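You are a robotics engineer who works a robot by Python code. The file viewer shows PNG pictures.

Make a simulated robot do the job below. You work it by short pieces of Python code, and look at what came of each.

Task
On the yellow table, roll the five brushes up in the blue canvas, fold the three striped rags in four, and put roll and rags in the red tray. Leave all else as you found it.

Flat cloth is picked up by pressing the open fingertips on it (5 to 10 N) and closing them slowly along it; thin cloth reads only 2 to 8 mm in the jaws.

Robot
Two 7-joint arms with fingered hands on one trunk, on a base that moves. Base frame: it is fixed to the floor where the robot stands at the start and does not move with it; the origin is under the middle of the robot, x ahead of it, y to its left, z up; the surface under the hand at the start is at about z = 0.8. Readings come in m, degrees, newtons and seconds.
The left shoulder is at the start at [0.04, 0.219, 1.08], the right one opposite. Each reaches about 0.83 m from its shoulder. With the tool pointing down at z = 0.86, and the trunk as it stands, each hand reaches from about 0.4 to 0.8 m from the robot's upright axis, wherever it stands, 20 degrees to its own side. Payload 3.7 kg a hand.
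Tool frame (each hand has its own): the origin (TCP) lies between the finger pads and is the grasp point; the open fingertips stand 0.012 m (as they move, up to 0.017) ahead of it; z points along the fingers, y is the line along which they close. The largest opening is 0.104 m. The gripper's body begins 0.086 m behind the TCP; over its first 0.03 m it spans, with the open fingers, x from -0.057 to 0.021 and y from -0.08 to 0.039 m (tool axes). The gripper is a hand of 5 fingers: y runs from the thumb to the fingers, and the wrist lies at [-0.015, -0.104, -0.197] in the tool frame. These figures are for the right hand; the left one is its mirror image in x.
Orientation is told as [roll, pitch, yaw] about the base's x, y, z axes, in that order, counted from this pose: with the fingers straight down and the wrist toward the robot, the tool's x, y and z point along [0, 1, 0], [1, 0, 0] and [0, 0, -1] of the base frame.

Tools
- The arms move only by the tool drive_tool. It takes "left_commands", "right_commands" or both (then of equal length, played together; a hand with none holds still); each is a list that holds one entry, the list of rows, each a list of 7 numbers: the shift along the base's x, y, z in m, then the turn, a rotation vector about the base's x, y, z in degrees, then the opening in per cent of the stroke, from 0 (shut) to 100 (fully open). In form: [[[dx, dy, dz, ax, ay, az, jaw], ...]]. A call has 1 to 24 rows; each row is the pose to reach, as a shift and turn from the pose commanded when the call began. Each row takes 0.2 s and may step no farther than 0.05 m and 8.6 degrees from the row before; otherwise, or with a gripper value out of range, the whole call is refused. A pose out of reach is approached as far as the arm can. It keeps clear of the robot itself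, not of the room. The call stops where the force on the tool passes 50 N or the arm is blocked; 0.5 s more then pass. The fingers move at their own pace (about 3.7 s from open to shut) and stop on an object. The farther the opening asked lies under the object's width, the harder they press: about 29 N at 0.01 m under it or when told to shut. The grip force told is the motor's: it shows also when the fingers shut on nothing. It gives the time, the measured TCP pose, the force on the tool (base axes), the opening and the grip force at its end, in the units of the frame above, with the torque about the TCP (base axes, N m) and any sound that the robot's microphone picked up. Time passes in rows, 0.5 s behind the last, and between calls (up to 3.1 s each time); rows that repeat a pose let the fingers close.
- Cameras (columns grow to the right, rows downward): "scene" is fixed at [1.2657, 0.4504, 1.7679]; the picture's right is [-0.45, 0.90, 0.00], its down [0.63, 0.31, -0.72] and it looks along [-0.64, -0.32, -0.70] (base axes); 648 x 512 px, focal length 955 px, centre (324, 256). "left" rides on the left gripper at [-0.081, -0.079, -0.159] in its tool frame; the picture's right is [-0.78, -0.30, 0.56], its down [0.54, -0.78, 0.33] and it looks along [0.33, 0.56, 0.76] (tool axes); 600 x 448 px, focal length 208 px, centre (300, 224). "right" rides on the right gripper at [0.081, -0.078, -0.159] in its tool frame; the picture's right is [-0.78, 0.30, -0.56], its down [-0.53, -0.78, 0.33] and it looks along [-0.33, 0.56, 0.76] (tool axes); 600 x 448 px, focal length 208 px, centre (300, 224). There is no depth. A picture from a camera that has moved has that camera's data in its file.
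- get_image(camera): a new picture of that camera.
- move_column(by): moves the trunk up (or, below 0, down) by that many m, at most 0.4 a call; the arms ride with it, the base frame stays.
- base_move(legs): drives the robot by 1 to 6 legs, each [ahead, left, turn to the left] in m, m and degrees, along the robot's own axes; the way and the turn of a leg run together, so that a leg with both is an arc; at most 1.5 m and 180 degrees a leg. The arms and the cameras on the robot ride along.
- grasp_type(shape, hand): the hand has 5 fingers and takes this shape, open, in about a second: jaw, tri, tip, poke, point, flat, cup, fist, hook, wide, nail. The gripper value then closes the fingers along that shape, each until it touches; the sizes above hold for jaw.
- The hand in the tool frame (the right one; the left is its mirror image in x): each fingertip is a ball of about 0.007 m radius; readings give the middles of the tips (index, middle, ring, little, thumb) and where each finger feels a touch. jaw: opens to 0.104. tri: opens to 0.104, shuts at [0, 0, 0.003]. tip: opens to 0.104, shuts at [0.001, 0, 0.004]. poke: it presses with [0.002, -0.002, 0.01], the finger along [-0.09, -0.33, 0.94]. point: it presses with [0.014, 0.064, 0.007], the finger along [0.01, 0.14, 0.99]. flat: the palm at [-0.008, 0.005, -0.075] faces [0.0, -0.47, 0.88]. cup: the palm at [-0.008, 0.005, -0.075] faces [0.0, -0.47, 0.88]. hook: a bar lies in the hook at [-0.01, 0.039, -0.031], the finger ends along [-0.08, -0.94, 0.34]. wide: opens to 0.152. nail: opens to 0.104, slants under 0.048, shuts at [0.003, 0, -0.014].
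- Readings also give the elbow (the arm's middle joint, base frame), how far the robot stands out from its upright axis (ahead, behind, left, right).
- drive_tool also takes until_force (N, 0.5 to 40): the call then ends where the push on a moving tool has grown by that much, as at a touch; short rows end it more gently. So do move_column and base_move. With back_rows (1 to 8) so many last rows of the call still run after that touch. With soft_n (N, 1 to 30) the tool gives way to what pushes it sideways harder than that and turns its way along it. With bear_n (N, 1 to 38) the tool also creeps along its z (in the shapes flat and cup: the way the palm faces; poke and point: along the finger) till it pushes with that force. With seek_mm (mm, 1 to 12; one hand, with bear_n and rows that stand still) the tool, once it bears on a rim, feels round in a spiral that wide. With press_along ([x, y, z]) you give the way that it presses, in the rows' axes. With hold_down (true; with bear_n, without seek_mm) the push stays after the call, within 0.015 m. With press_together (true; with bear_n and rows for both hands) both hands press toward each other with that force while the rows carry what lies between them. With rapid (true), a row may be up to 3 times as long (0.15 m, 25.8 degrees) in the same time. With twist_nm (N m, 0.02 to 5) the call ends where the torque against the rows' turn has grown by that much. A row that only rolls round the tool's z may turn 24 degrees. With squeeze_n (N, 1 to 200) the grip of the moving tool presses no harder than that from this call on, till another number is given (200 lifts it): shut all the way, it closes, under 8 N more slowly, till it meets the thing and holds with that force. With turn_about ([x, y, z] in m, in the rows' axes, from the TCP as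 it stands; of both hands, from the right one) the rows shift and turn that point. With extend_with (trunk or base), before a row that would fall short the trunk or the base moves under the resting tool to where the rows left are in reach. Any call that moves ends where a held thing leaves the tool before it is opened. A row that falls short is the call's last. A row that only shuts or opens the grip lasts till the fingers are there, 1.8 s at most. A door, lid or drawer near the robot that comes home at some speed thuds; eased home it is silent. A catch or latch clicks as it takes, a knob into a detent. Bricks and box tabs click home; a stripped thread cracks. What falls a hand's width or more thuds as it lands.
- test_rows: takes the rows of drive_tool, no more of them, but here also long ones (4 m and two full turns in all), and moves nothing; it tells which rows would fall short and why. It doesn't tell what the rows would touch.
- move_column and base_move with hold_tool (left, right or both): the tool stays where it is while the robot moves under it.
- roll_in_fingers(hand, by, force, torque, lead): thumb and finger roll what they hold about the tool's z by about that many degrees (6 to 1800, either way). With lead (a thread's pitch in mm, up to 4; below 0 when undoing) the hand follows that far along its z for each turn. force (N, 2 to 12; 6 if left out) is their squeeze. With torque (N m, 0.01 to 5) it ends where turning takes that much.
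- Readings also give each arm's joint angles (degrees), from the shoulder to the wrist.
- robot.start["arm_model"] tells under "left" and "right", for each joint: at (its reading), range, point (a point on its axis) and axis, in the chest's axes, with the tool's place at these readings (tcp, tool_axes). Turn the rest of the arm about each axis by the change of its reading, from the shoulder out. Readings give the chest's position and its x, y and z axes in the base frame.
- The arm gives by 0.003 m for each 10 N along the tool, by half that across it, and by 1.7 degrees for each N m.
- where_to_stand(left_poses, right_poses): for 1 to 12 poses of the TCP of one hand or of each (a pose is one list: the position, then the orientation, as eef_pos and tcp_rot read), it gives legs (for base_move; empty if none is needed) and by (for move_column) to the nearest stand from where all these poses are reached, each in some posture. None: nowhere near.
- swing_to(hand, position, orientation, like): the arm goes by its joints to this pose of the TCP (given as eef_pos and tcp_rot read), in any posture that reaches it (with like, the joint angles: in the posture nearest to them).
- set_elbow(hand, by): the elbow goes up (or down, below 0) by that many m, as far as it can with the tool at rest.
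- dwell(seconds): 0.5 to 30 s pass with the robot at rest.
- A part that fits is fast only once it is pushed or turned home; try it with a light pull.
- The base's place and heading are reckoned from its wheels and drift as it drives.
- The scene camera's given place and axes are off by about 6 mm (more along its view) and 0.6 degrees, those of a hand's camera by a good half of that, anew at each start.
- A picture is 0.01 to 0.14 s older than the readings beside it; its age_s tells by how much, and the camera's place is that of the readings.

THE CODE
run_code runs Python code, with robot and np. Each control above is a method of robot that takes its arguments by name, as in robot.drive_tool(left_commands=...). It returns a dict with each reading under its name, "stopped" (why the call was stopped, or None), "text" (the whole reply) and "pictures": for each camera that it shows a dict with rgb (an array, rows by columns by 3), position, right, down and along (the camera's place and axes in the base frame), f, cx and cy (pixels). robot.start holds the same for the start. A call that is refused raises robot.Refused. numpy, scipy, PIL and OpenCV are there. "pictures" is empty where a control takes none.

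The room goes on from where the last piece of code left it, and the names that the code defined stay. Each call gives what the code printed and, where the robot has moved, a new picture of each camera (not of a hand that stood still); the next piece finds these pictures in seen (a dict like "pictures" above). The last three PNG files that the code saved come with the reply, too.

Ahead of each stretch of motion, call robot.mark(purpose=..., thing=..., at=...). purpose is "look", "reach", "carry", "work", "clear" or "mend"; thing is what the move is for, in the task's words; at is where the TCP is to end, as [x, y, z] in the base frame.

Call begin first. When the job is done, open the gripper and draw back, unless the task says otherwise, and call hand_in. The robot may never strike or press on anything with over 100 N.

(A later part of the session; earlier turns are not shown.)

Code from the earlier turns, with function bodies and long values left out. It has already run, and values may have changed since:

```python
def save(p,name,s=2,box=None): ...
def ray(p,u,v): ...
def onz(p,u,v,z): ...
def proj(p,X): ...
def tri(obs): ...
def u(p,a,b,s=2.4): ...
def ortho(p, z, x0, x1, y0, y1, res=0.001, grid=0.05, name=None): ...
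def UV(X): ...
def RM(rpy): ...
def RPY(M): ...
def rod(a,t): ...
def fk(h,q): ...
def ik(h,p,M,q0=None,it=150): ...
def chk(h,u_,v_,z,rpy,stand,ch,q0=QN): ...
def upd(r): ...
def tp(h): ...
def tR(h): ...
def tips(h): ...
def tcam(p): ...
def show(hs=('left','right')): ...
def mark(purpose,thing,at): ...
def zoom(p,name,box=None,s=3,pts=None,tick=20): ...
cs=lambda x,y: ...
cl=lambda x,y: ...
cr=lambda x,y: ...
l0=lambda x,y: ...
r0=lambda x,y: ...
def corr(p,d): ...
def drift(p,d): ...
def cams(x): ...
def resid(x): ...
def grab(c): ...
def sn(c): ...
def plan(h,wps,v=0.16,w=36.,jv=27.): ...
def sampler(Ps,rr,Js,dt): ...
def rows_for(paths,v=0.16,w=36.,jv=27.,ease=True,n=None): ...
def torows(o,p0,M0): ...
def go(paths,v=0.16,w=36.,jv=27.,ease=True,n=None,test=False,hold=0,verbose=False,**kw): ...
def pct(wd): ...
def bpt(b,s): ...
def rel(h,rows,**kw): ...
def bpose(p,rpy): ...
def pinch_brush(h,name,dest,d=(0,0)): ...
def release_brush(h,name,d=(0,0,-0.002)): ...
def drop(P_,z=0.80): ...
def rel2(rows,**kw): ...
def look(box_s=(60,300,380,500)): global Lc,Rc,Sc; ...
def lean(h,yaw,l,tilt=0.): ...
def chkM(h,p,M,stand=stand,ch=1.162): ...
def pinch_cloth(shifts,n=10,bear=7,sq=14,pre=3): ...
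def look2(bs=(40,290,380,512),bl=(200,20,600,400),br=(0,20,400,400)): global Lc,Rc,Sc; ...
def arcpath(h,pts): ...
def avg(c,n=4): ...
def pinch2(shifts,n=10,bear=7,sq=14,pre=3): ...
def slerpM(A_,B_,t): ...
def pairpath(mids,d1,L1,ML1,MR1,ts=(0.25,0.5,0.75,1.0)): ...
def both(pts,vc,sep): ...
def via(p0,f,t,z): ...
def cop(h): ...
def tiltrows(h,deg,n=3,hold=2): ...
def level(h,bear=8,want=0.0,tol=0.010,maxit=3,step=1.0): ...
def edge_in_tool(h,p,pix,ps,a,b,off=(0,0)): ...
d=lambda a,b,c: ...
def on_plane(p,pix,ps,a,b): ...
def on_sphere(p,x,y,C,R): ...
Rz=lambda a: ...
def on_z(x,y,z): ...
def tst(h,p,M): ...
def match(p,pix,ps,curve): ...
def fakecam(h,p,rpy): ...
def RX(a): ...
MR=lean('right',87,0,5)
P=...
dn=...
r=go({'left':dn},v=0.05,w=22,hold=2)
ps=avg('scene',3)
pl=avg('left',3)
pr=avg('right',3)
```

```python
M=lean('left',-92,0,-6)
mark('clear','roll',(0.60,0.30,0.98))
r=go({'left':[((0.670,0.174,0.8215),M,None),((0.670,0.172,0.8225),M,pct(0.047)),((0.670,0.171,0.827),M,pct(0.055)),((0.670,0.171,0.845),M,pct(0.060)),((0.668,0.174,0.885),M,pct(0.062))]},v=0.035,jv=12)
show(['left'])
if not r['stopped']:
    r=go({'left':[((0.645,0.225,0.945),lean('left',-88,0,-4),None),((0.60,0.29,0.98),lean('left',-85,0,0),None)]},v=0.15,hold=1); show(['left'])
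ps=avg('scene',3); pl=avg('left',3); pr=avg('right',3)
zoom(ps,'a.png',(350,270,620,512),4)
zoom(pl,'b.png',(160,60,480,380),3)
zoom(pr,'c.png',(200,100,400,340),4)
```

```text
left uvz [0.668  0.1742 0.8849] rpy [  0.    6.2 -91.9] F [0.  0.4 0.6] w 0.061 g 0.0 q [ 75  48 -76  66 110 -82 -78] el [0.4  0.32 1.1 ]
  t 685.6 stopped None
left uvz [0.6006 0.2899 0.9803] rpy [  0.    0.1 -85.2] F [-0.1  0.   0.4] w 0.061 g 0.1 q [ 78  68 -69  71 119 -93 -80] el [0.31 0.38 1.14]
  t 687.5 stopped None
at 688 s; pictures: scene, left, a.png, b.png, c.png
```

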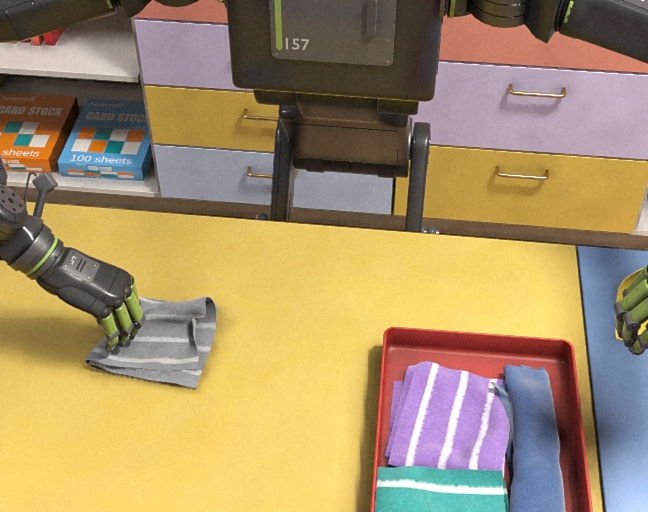

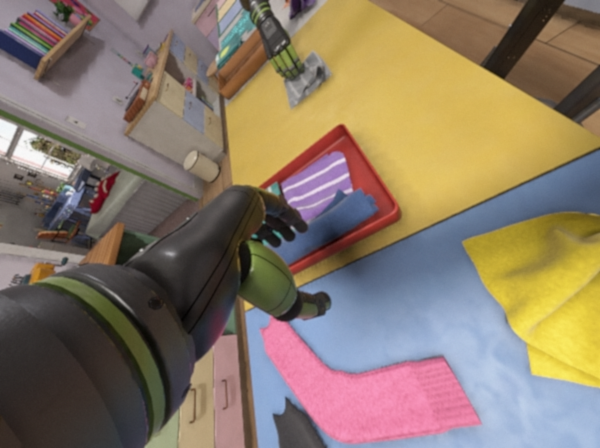

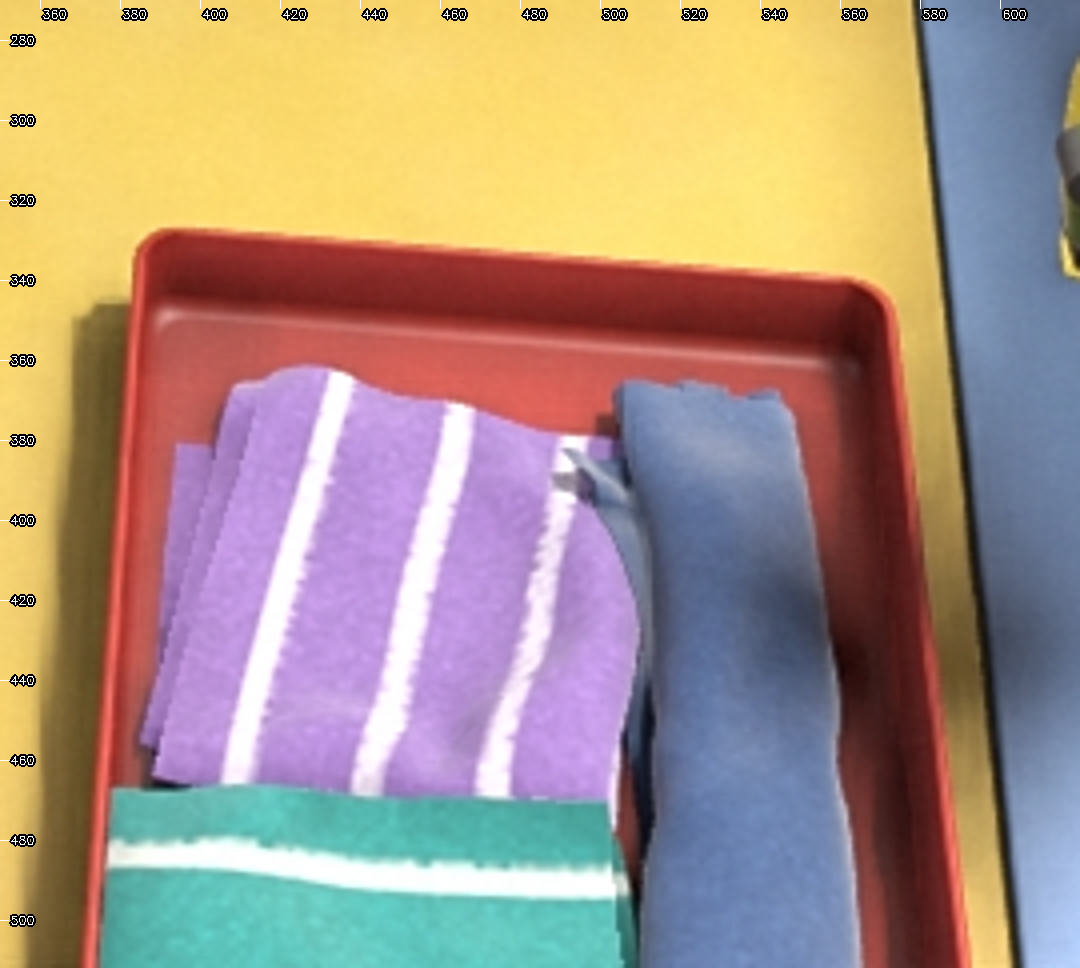

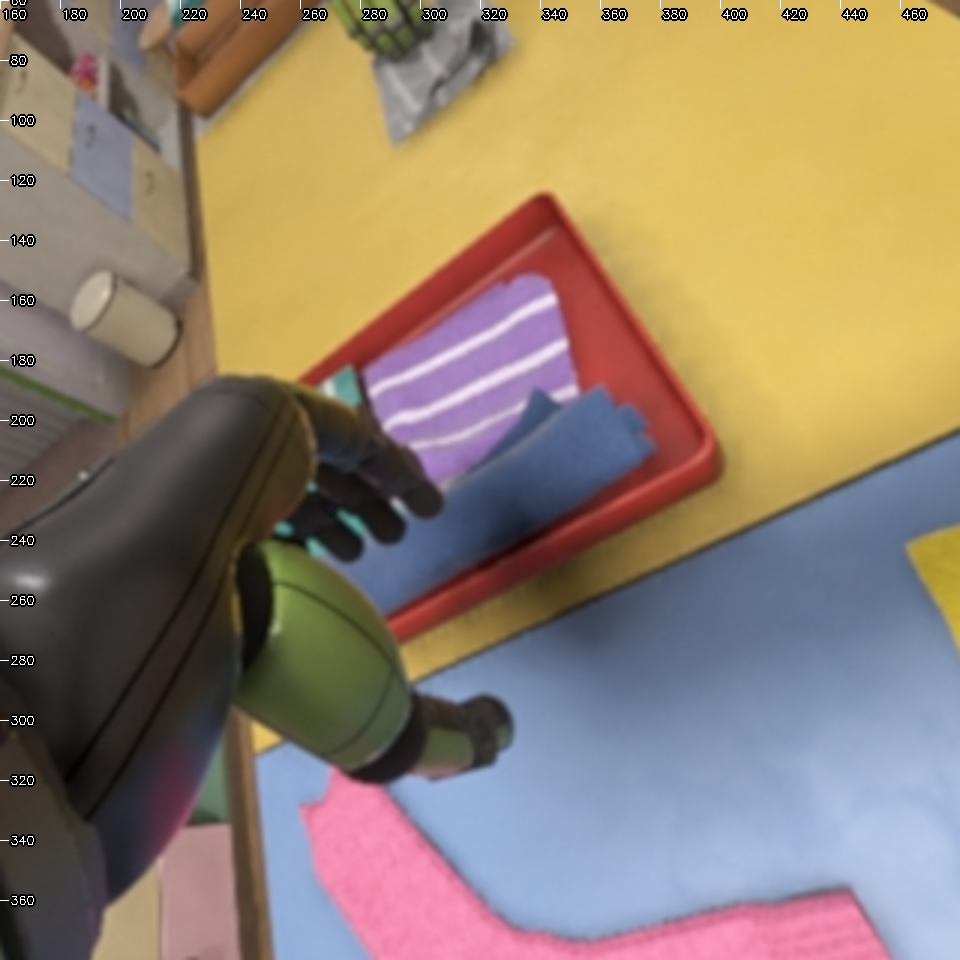

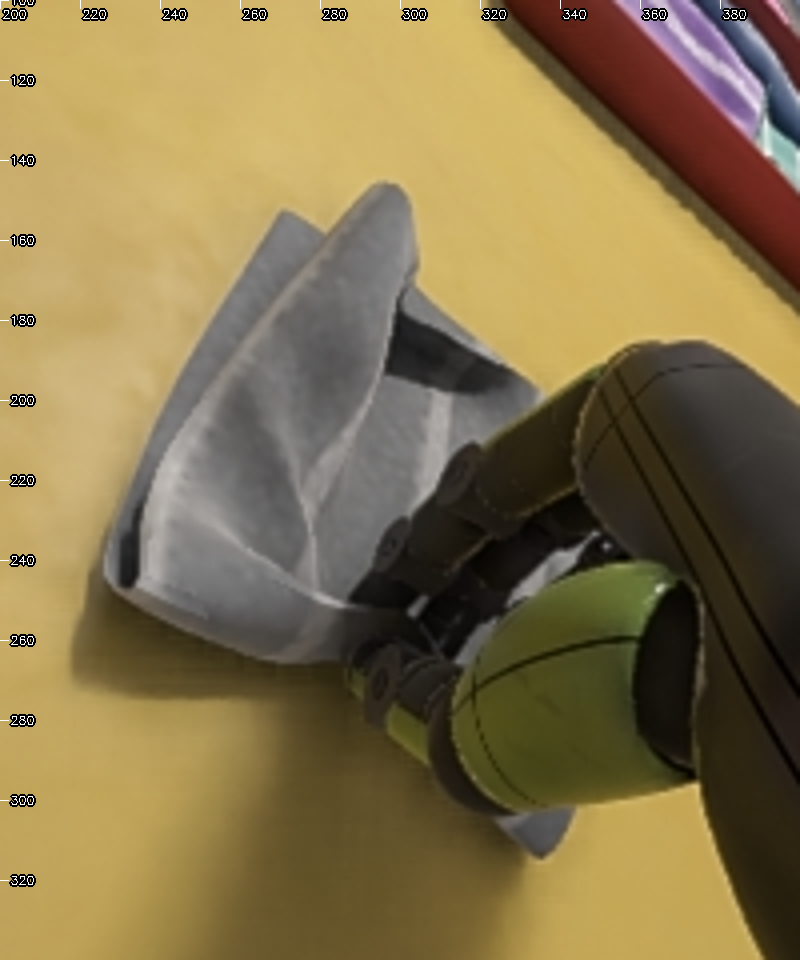

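```python
mark('carry','grey rag',(0.675,0.056,0.845))
p=tp('right')
r=go({'right':[((p[0],p[1]+0.002,0.83),MR,None),((p[0],p[1]+0.012,0.865),MR,None)]},v=0.05,hold=1); show(['right'])
ps=avg('scene',3); pl=avg('left',3); pr=avg('right',3)
zoom(ps,'a.png',(60,260,240,410),5.5)
zoom(pr,'c.png',(180,130,400,370),4)
```

```text
right uvz [ 0.5337 -0.3636  0.8643] rpy [-0.2 -5.2 86.9] F [-0.3  0.3 -0.4] w 0.0046 g 14.3 q [ 68  71 -83 106 119 -56 -68] el [ 0.3  -0.64  1.12]
  t 689.8 stopped None
at 690 s; pictures: scene, right, a.png, c.png
```

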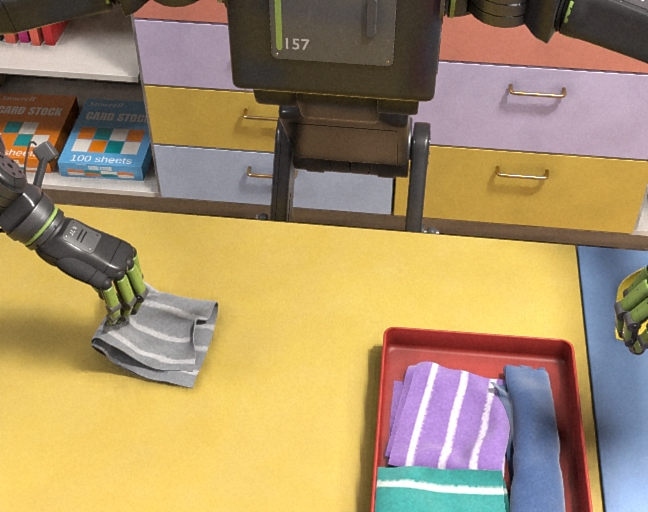

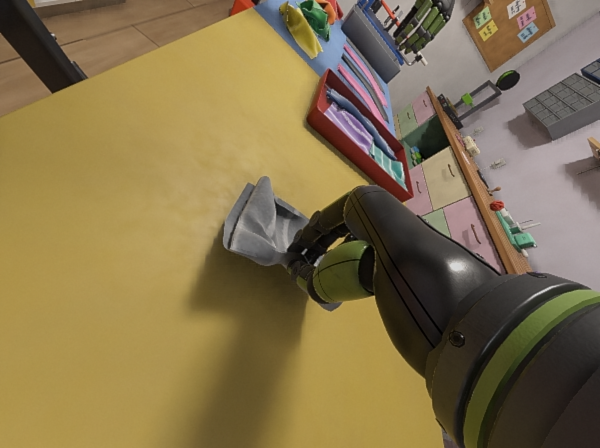

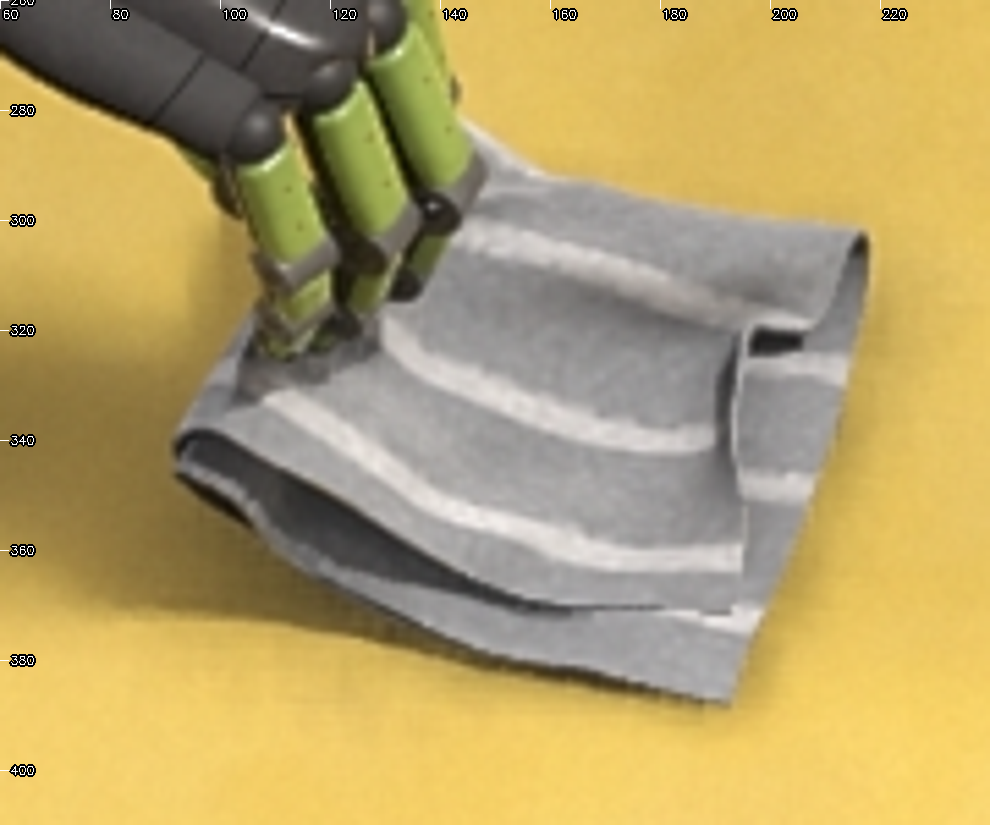

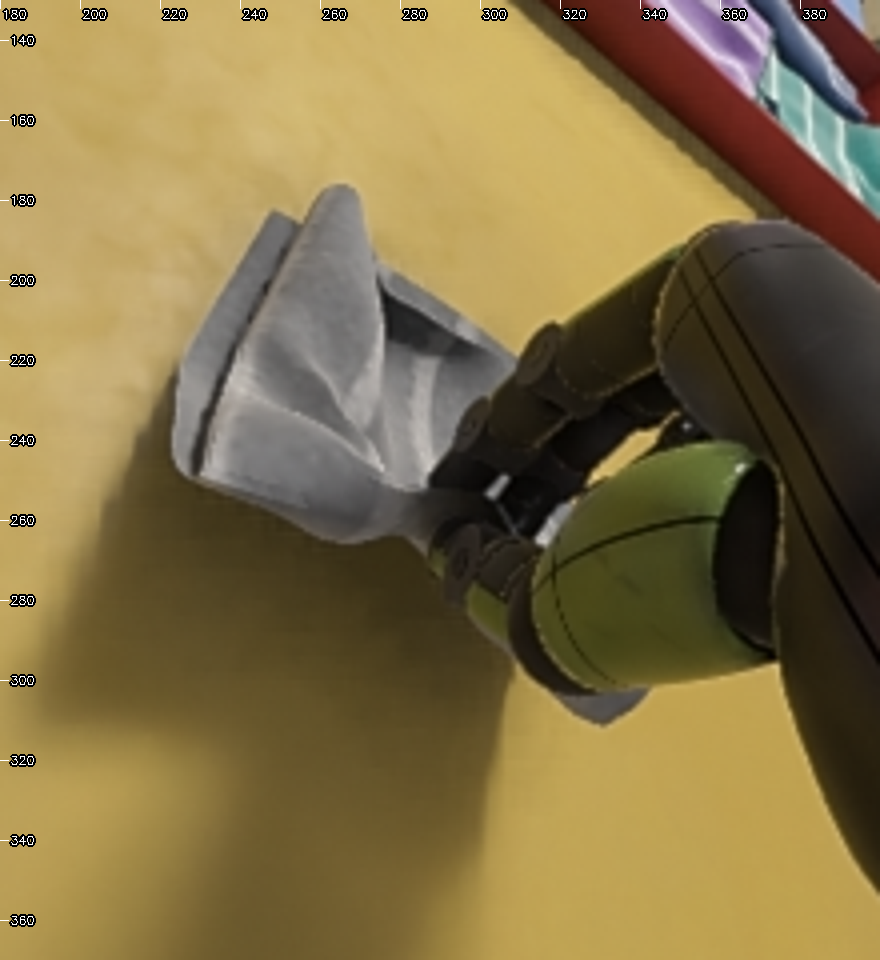

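```python
vg=0.055
P={'right':[((0.534,-0.325,0.925),lean('right',85,0,3),None),((0.525,-0.26,0.99),lean('right',72,0,0),None),((0.485,-0.09,1.0),lean('right',36,0,-8),None),((0.455,vg,0.985),lean('right',6,0,-14),None)]}
r=go(P,v=0.14,w=34,test=True)
if 'every row' in r['text']:
    r=go(P,v=0.14,w=34,hold=2); show(['right'])
ps=avg('scene',3); pl=avg('left',3); pr=avg('right',3)
zoom(ps,'a.png',(360,180,560,380),5)
zoom(pr,'b.png',(140,140,400,380),3.8)
zoom(pl,'c.png',(310,20,470,190),5.5)
```

```text
19 rows: every row is in reach
right fingertips at the last pose, as now bent (base frame): [[0.416, 0.211, 0.979], [0.422, 0.195, 0.98], [0.426, 0.179, 0.983], [0.437, 0.167, 0.995], [0.407, 0.2, 0.985]]
right uvz [0.4552 0.0547 0.9853] rpy [ 0.2 14.1  6. ] F [-0.1 -0.1 -0.1] w 0.0043 g 13.9 q [100 -13 -89  97  77 -93 104] el [ 0.48 -0.25  1.21]
  t 695.3 stopped None
at 696 s; pictures: scene, right, a.png, b.png, c.png
```

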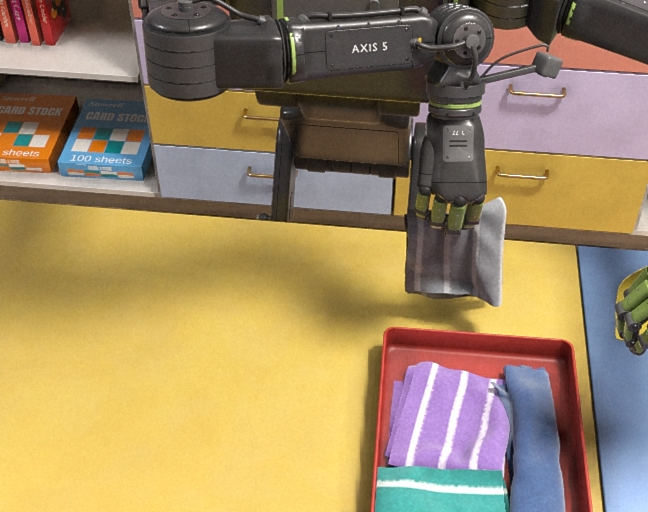

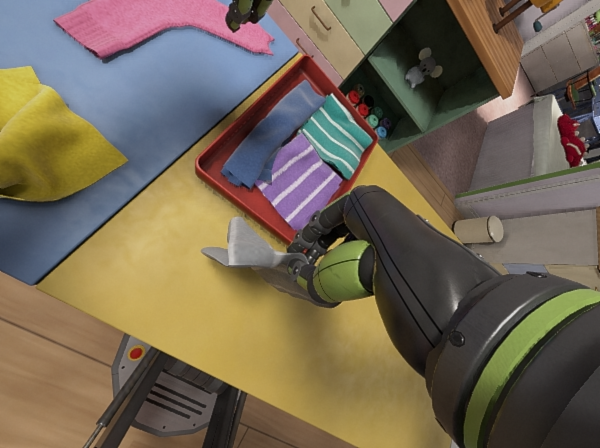

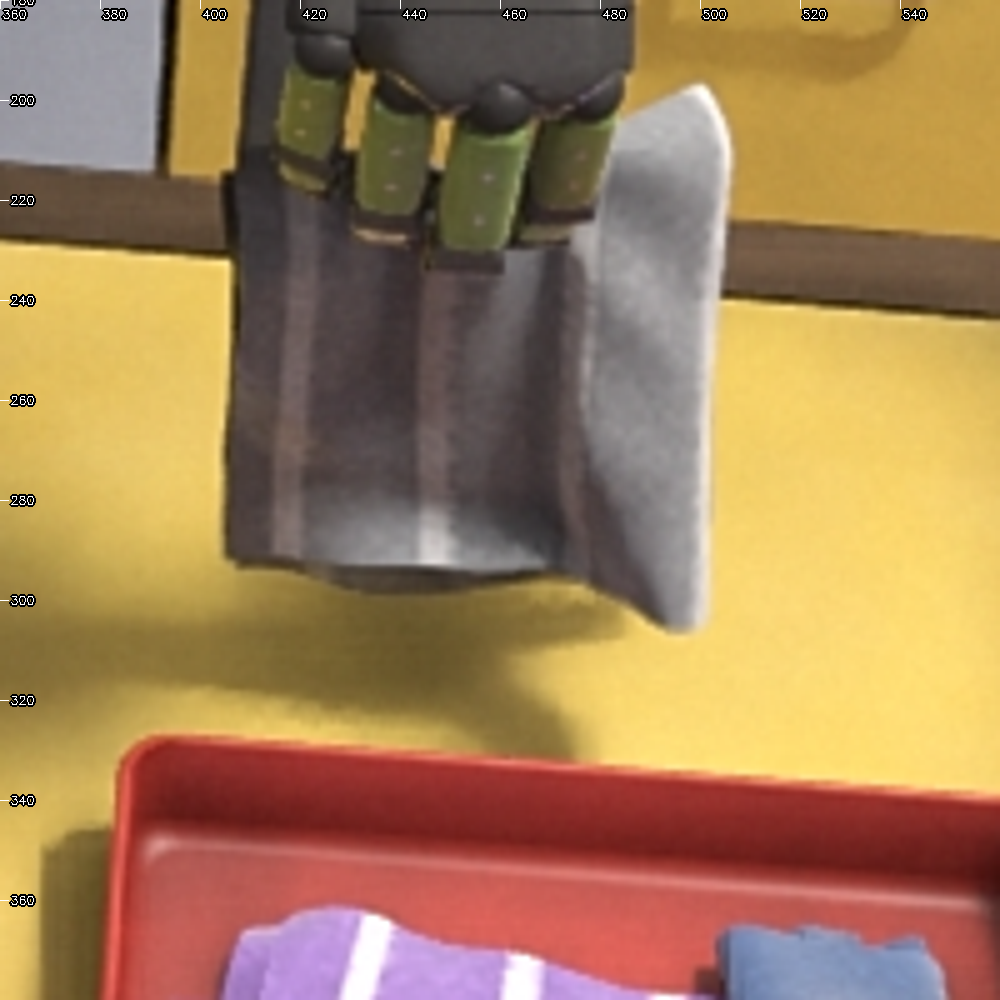

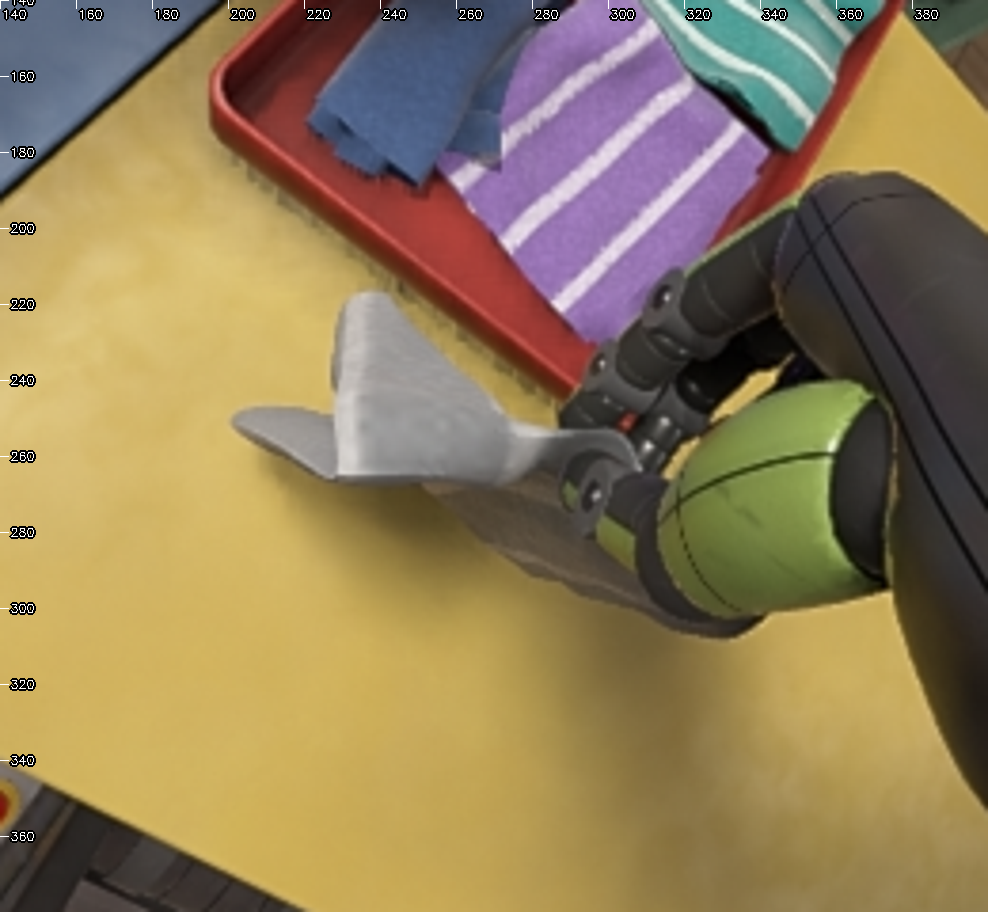

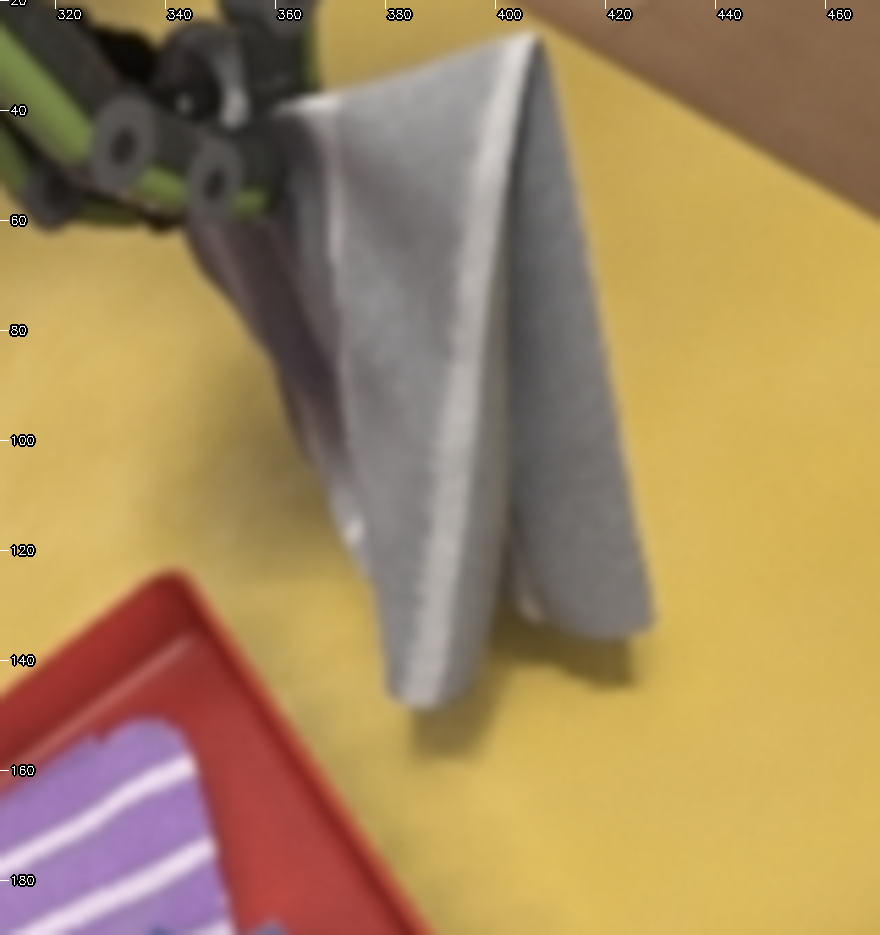

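```python
print(tri([(ps,496,305),(pl,387,148),(pr,237,218)]), tri([(pl,427,134),(pr,202,251)]), tri([(ps,501,198),(pl,407,27),(pr,229,265)]))
fw=[(0.462,0.960,-15,5,0),(0.497,0.947,-15,4,1),(0.555,0.931,-15,2,3),(0.603,0.907,-15,1,4),(0.642,0.879,-15,1,5),(0.666,0.857,-14,1,5),(0.677,0.844,-13,1,5)]
P2={'right':[((u_,vg,z_),RX(x_)@lean('right',y_,0,t_),None) for u_,z_,t_,y_,x_ in fw]}
r2=go(P2,v=0.09,test=True)
if 'every row' in r2['text']:
    r=go(P2,v=0.09,hold=1); show(['right'])
    ps=avg('scene',3); pr=avg('right',3); pl=avg('left',3)
    zoom(ps,'a.png',(350,290,600,512),4)
    zoom(pr,'b.png',(60,100,400,448),2.8)
    zoom(pl,'c.png',(240,100,420,260),5.5)
```

```text
(array([0.4763, 0.1188, 0.8597]), array([0.0021, 0.0062, 0.0066])) (array([0.416 , 0.1235, 0.841 ]), array([0.004, 0.004])) (array([0.4145, 0.1084, 0.9901]), array([0.0034, 0.0043, 0.0044]))
17 rows: every row is in reach
right fingertips at the last pose, as now bent (base frame): [[0.626, 0.285, 0.838], [0.631, 0.268, 0.838], [0.633, 0.252, 0.84], [0.644, 0.238, 0.85], [0.617, 0.274, 0.844]]
right uvz [0.6774 0.0553 0.8441] rpy [ 5.  12.8  1.9] F [-0.3  0.2  0.1] w 0.0043 g 14.2 q [ 79 -16 -93  48  61 -68  70] el [ 0.47 -0.23  1.1 ]
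  t 699.7 stopped None
at 700 s; pictures: scene, right, a.png, b.png, c.png
```

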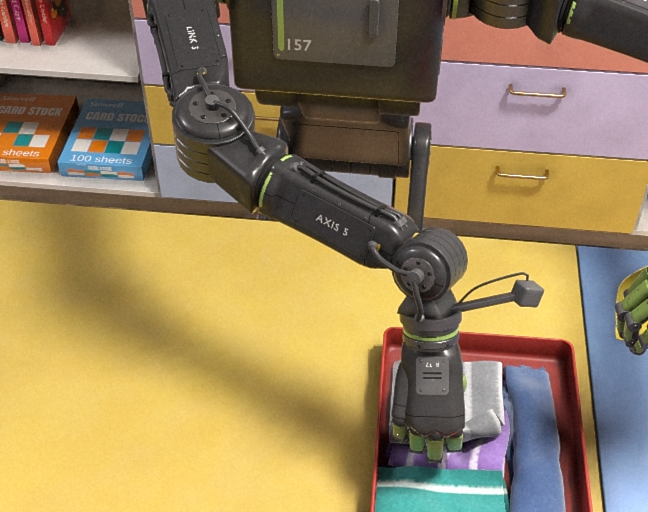

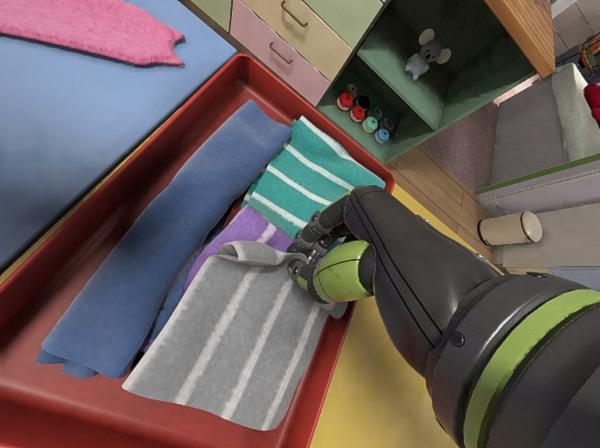

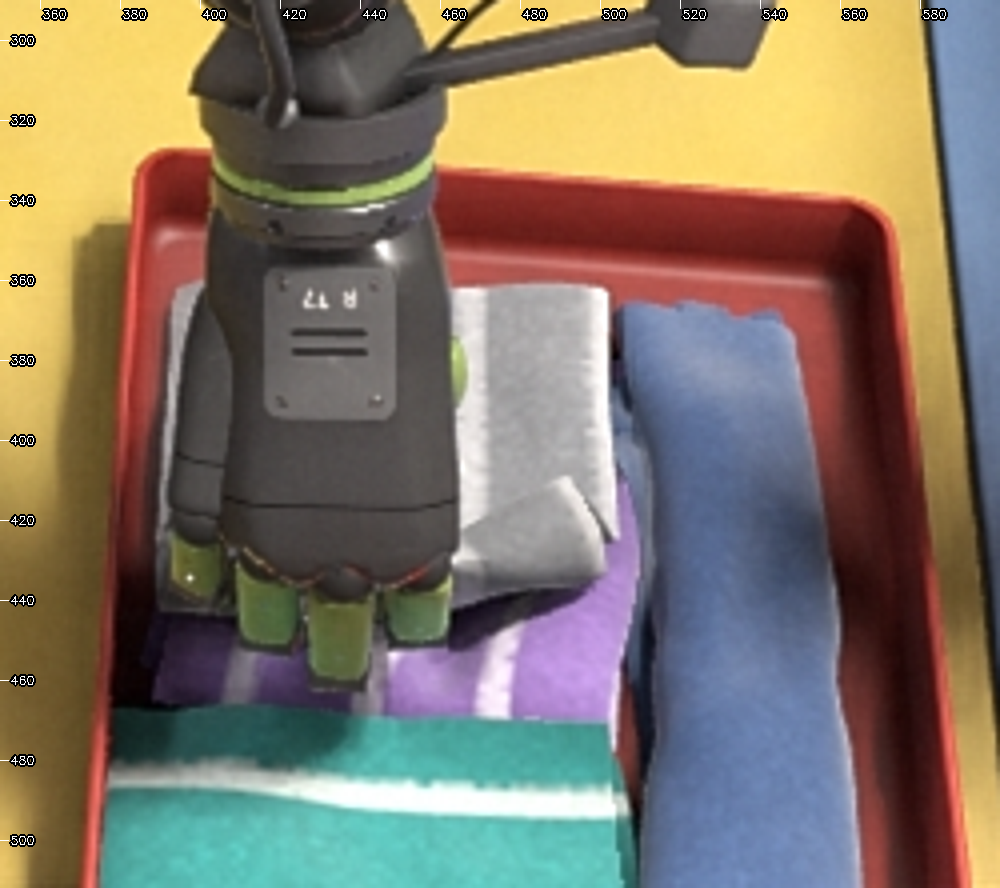

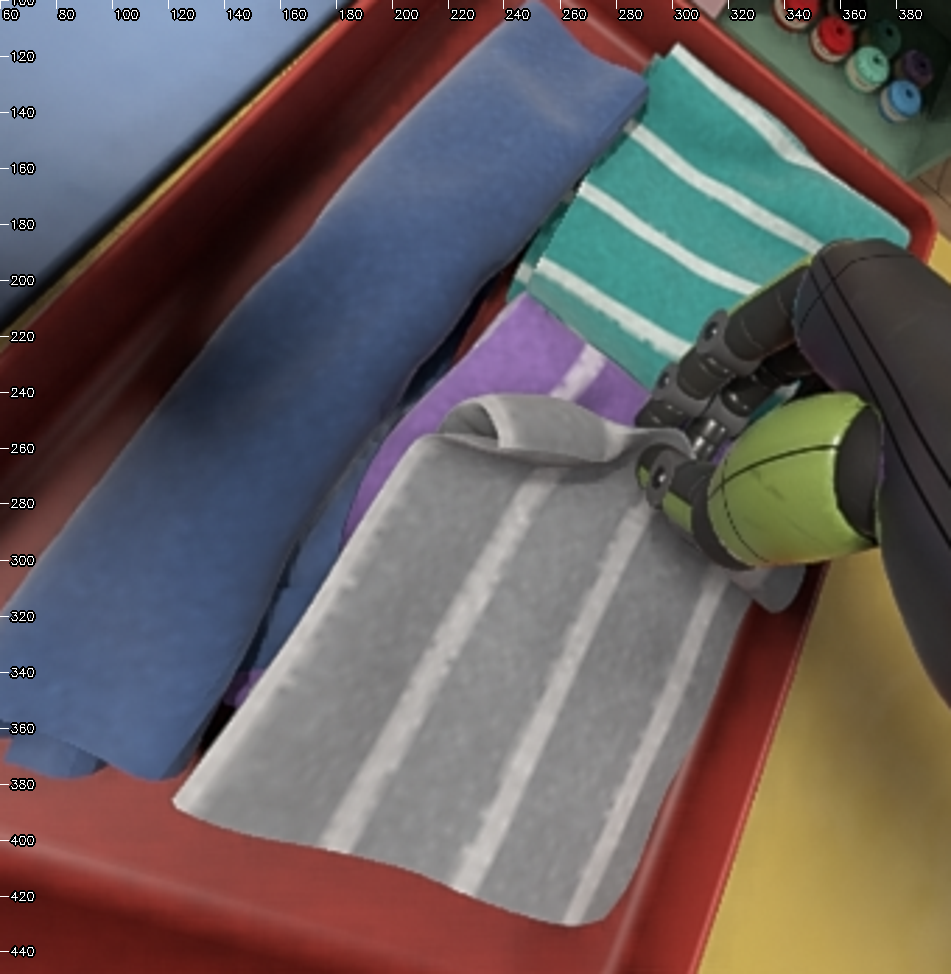

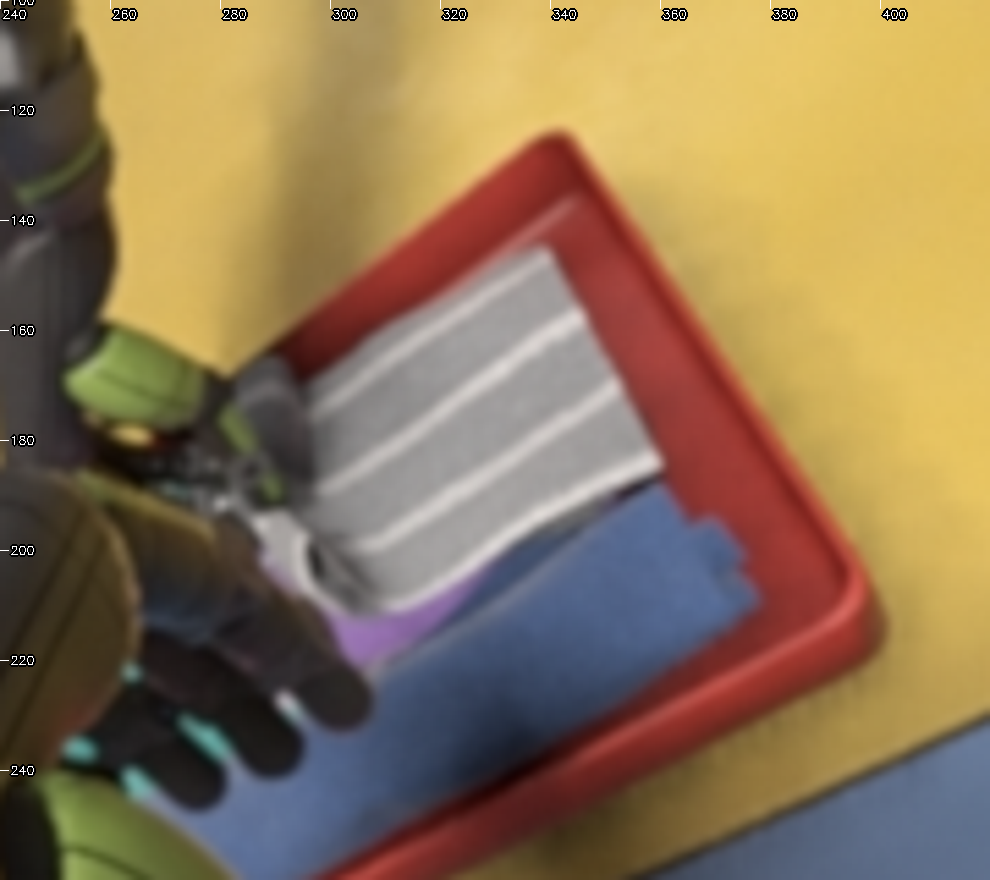

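```python
RL=[((0.688,0.057,0.843),RX(5)@lean('right',1,0,-6),pct(0.016)),((0.706,0.069,0.844),RX(7)@lean('right',1,0,6),pct(0.032)),((0.728,0.083,0.846),RX(8)@lean('right',1,0,16),pct(0.032)),((0.732,0.075,0.885),RX(6)@lean('right',5,0,16),pct(0.034)),((0.69,-0.02,0.935),RX(2)@lean('right',20,0,10),pct(0.045))]
r=go({'right':RL},v=0.08,test=True)
if 'every row' in r['text']:
    mark('clear','grey rag',(0.69,-0.02,0.935))
    r=go({'right':RL},v=0.08,hold=1); show(['right'])
    ps=avg('scene',3); pr=avg('right',3); pl=avg('left',3)
    zoom(ps,'a.png',(350,290,600,512),4)
    zoom(pr,'b.png',(0,100,400,448),2.6)
    zoom(pl,'c.png',(240,100,420,260),5.5)
```

```text
19 rows: every row is in reach
right fingertips at the last pose, as now bent (base frame): [[0.661, 0.22, 0.933], [0.671, 0.206, 0.933], [0.678, 0.191, 0.934], [0.688, 0.178, 0.946], [0.654, 0.207, 0.933]]
right uvz [ 0.6898 -0.0209  0.9348] rpy [  2.1 -10.8  19.6] F [-0.1  0.3  0.3] w 0.0429 g 0.1 q [ 82  10 -88  90  38 -67  70] el [ 0.49 -0.38  1.11]
  t 704.0 stopped None
at 704 s; pictures: scene, right, a.png, b.png, c.png
```

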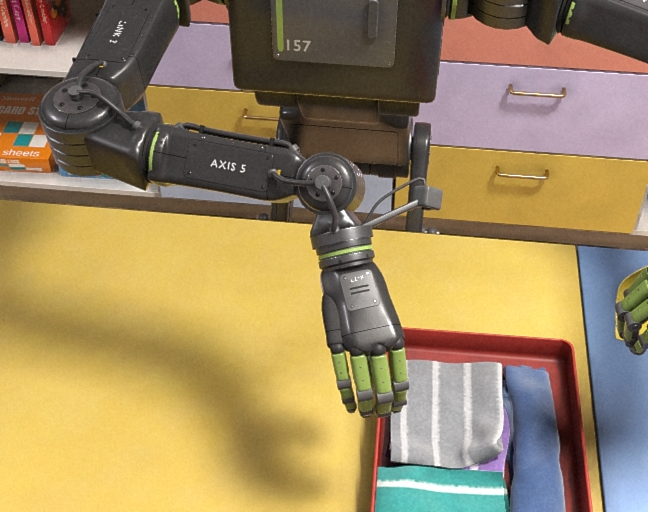

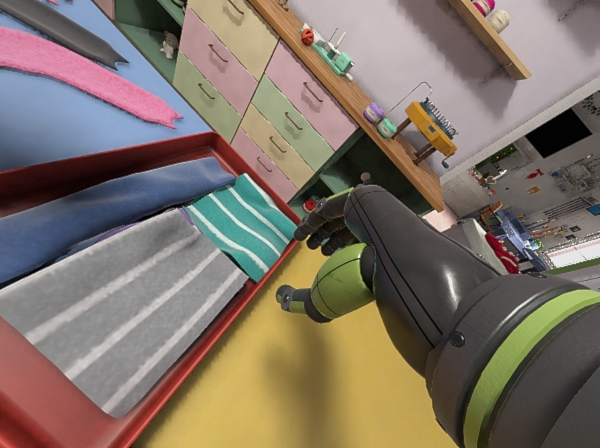

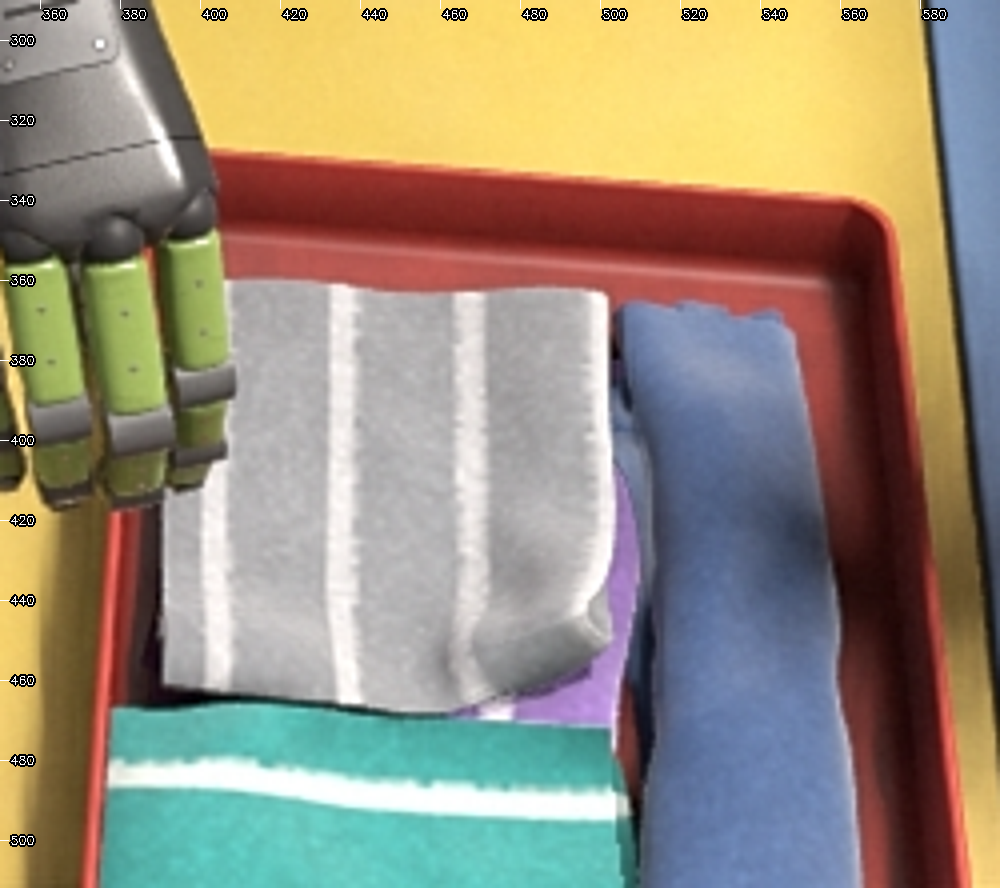

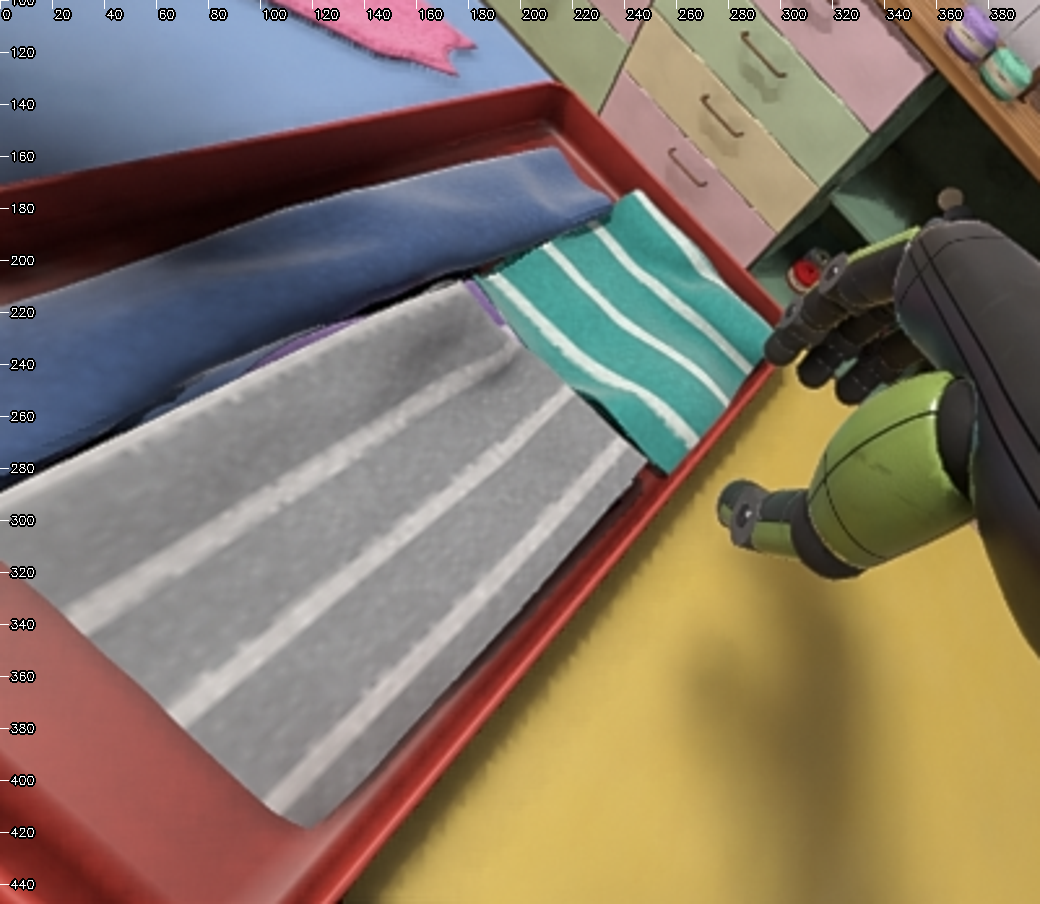

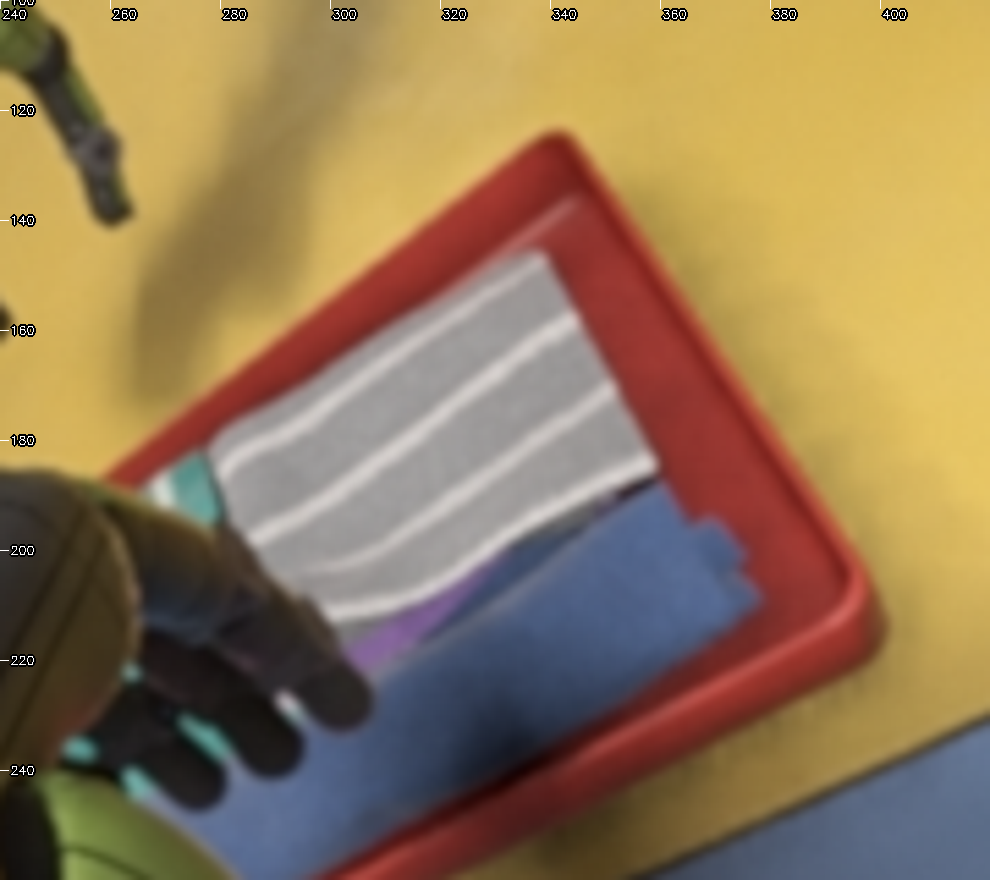

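```python
print('grey spine corner',tri([(ps,494,443),(pr,178,209)]))
print('grey spine right',tri([(ps,391,461),(pr,248,277),(pl,278,180)]))
print('grey open right',tri([(pr,118,417),(pl,338,146)]))
P={'right':[((0.62,-0.17,0.975),lean('right',25,0,5),pct(0.07)),((0.53,-0.33,1.0),lean('right',30,0,0),100.)],
   'left':[((0.56,0.27,0.99),lean('left',-62,0,0),pct(0.085)),((0.50,0.22,1.0),lean('left',-40,0,0),100.)]}
r=go(P,v=0.16,test=True)
if 'every row' in r['text']:
    mark('clear','hands back from the tray',(0.53,-0.33,1.0))
    r=go(P,v=0.16,hold=2); show(['left','right'])
    ps=avg('scene',4); pr=avg('right',4); pl=avg('left',4)
    zoom(ps,'a.png',(0,190,648,512),1.8)
    zoom(pr,'b.png',(100,0,420,260),3.4)
    zoom(pl,'c.png',(180,20,480,260),3.6)
```

```text
grey spine corner (array([0.686 , 0.1146, 0.8474]), array([0.0053, 0.0053]))
grey spine right (array([ 0.7022, -0.0029,  0.8245]), array([0.0086, 0.0034, 0.0061]))
grey open right (array([ 0.5422, -0.0106,  0.8004]), array([0.003, 0.003]))
13 rows: every row is in reach
left fingertips at the last pose, as now bent (base frame): [[0.433, 0.353, 0.996], [0.438, 0.37, 0.996], [0.445, 0.385, 1.0], [0.453, 0.398, 1.012], [0.364, 0.385, 0.997]]
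right fingertips at the last pose, as now bent (base frame): [[0.623, -0.11, 0.996], [0.636, -0.121, 0.996], [0.649, -0.131, 1.0], [0.661, -0.139, 1.012], [0.589, -0.159, 0.997]]
left uvz [0.4992 0.2192 1.0008] rpy [ -0.1   0.  -39.8] F [0.  0.1 1. ] w 0.104 g 0.0 q [ 76  97 -68 124 105 -60 -15] el [0.16 0.41 1.17]
right uvz [ 0.5302 -0.3292  0.9998] rpy [-0.3  0.2 30.3] F [-0.   0.2  0.1] w 0.0975 g 0.0 q [ 90  73 -80 134  77 -66  34] el [ 0.29 -0.64  1.16]
  t 708.1 stopped None
at 713 s; pictures: scene, right, left, a.png, b.png, c.png
```

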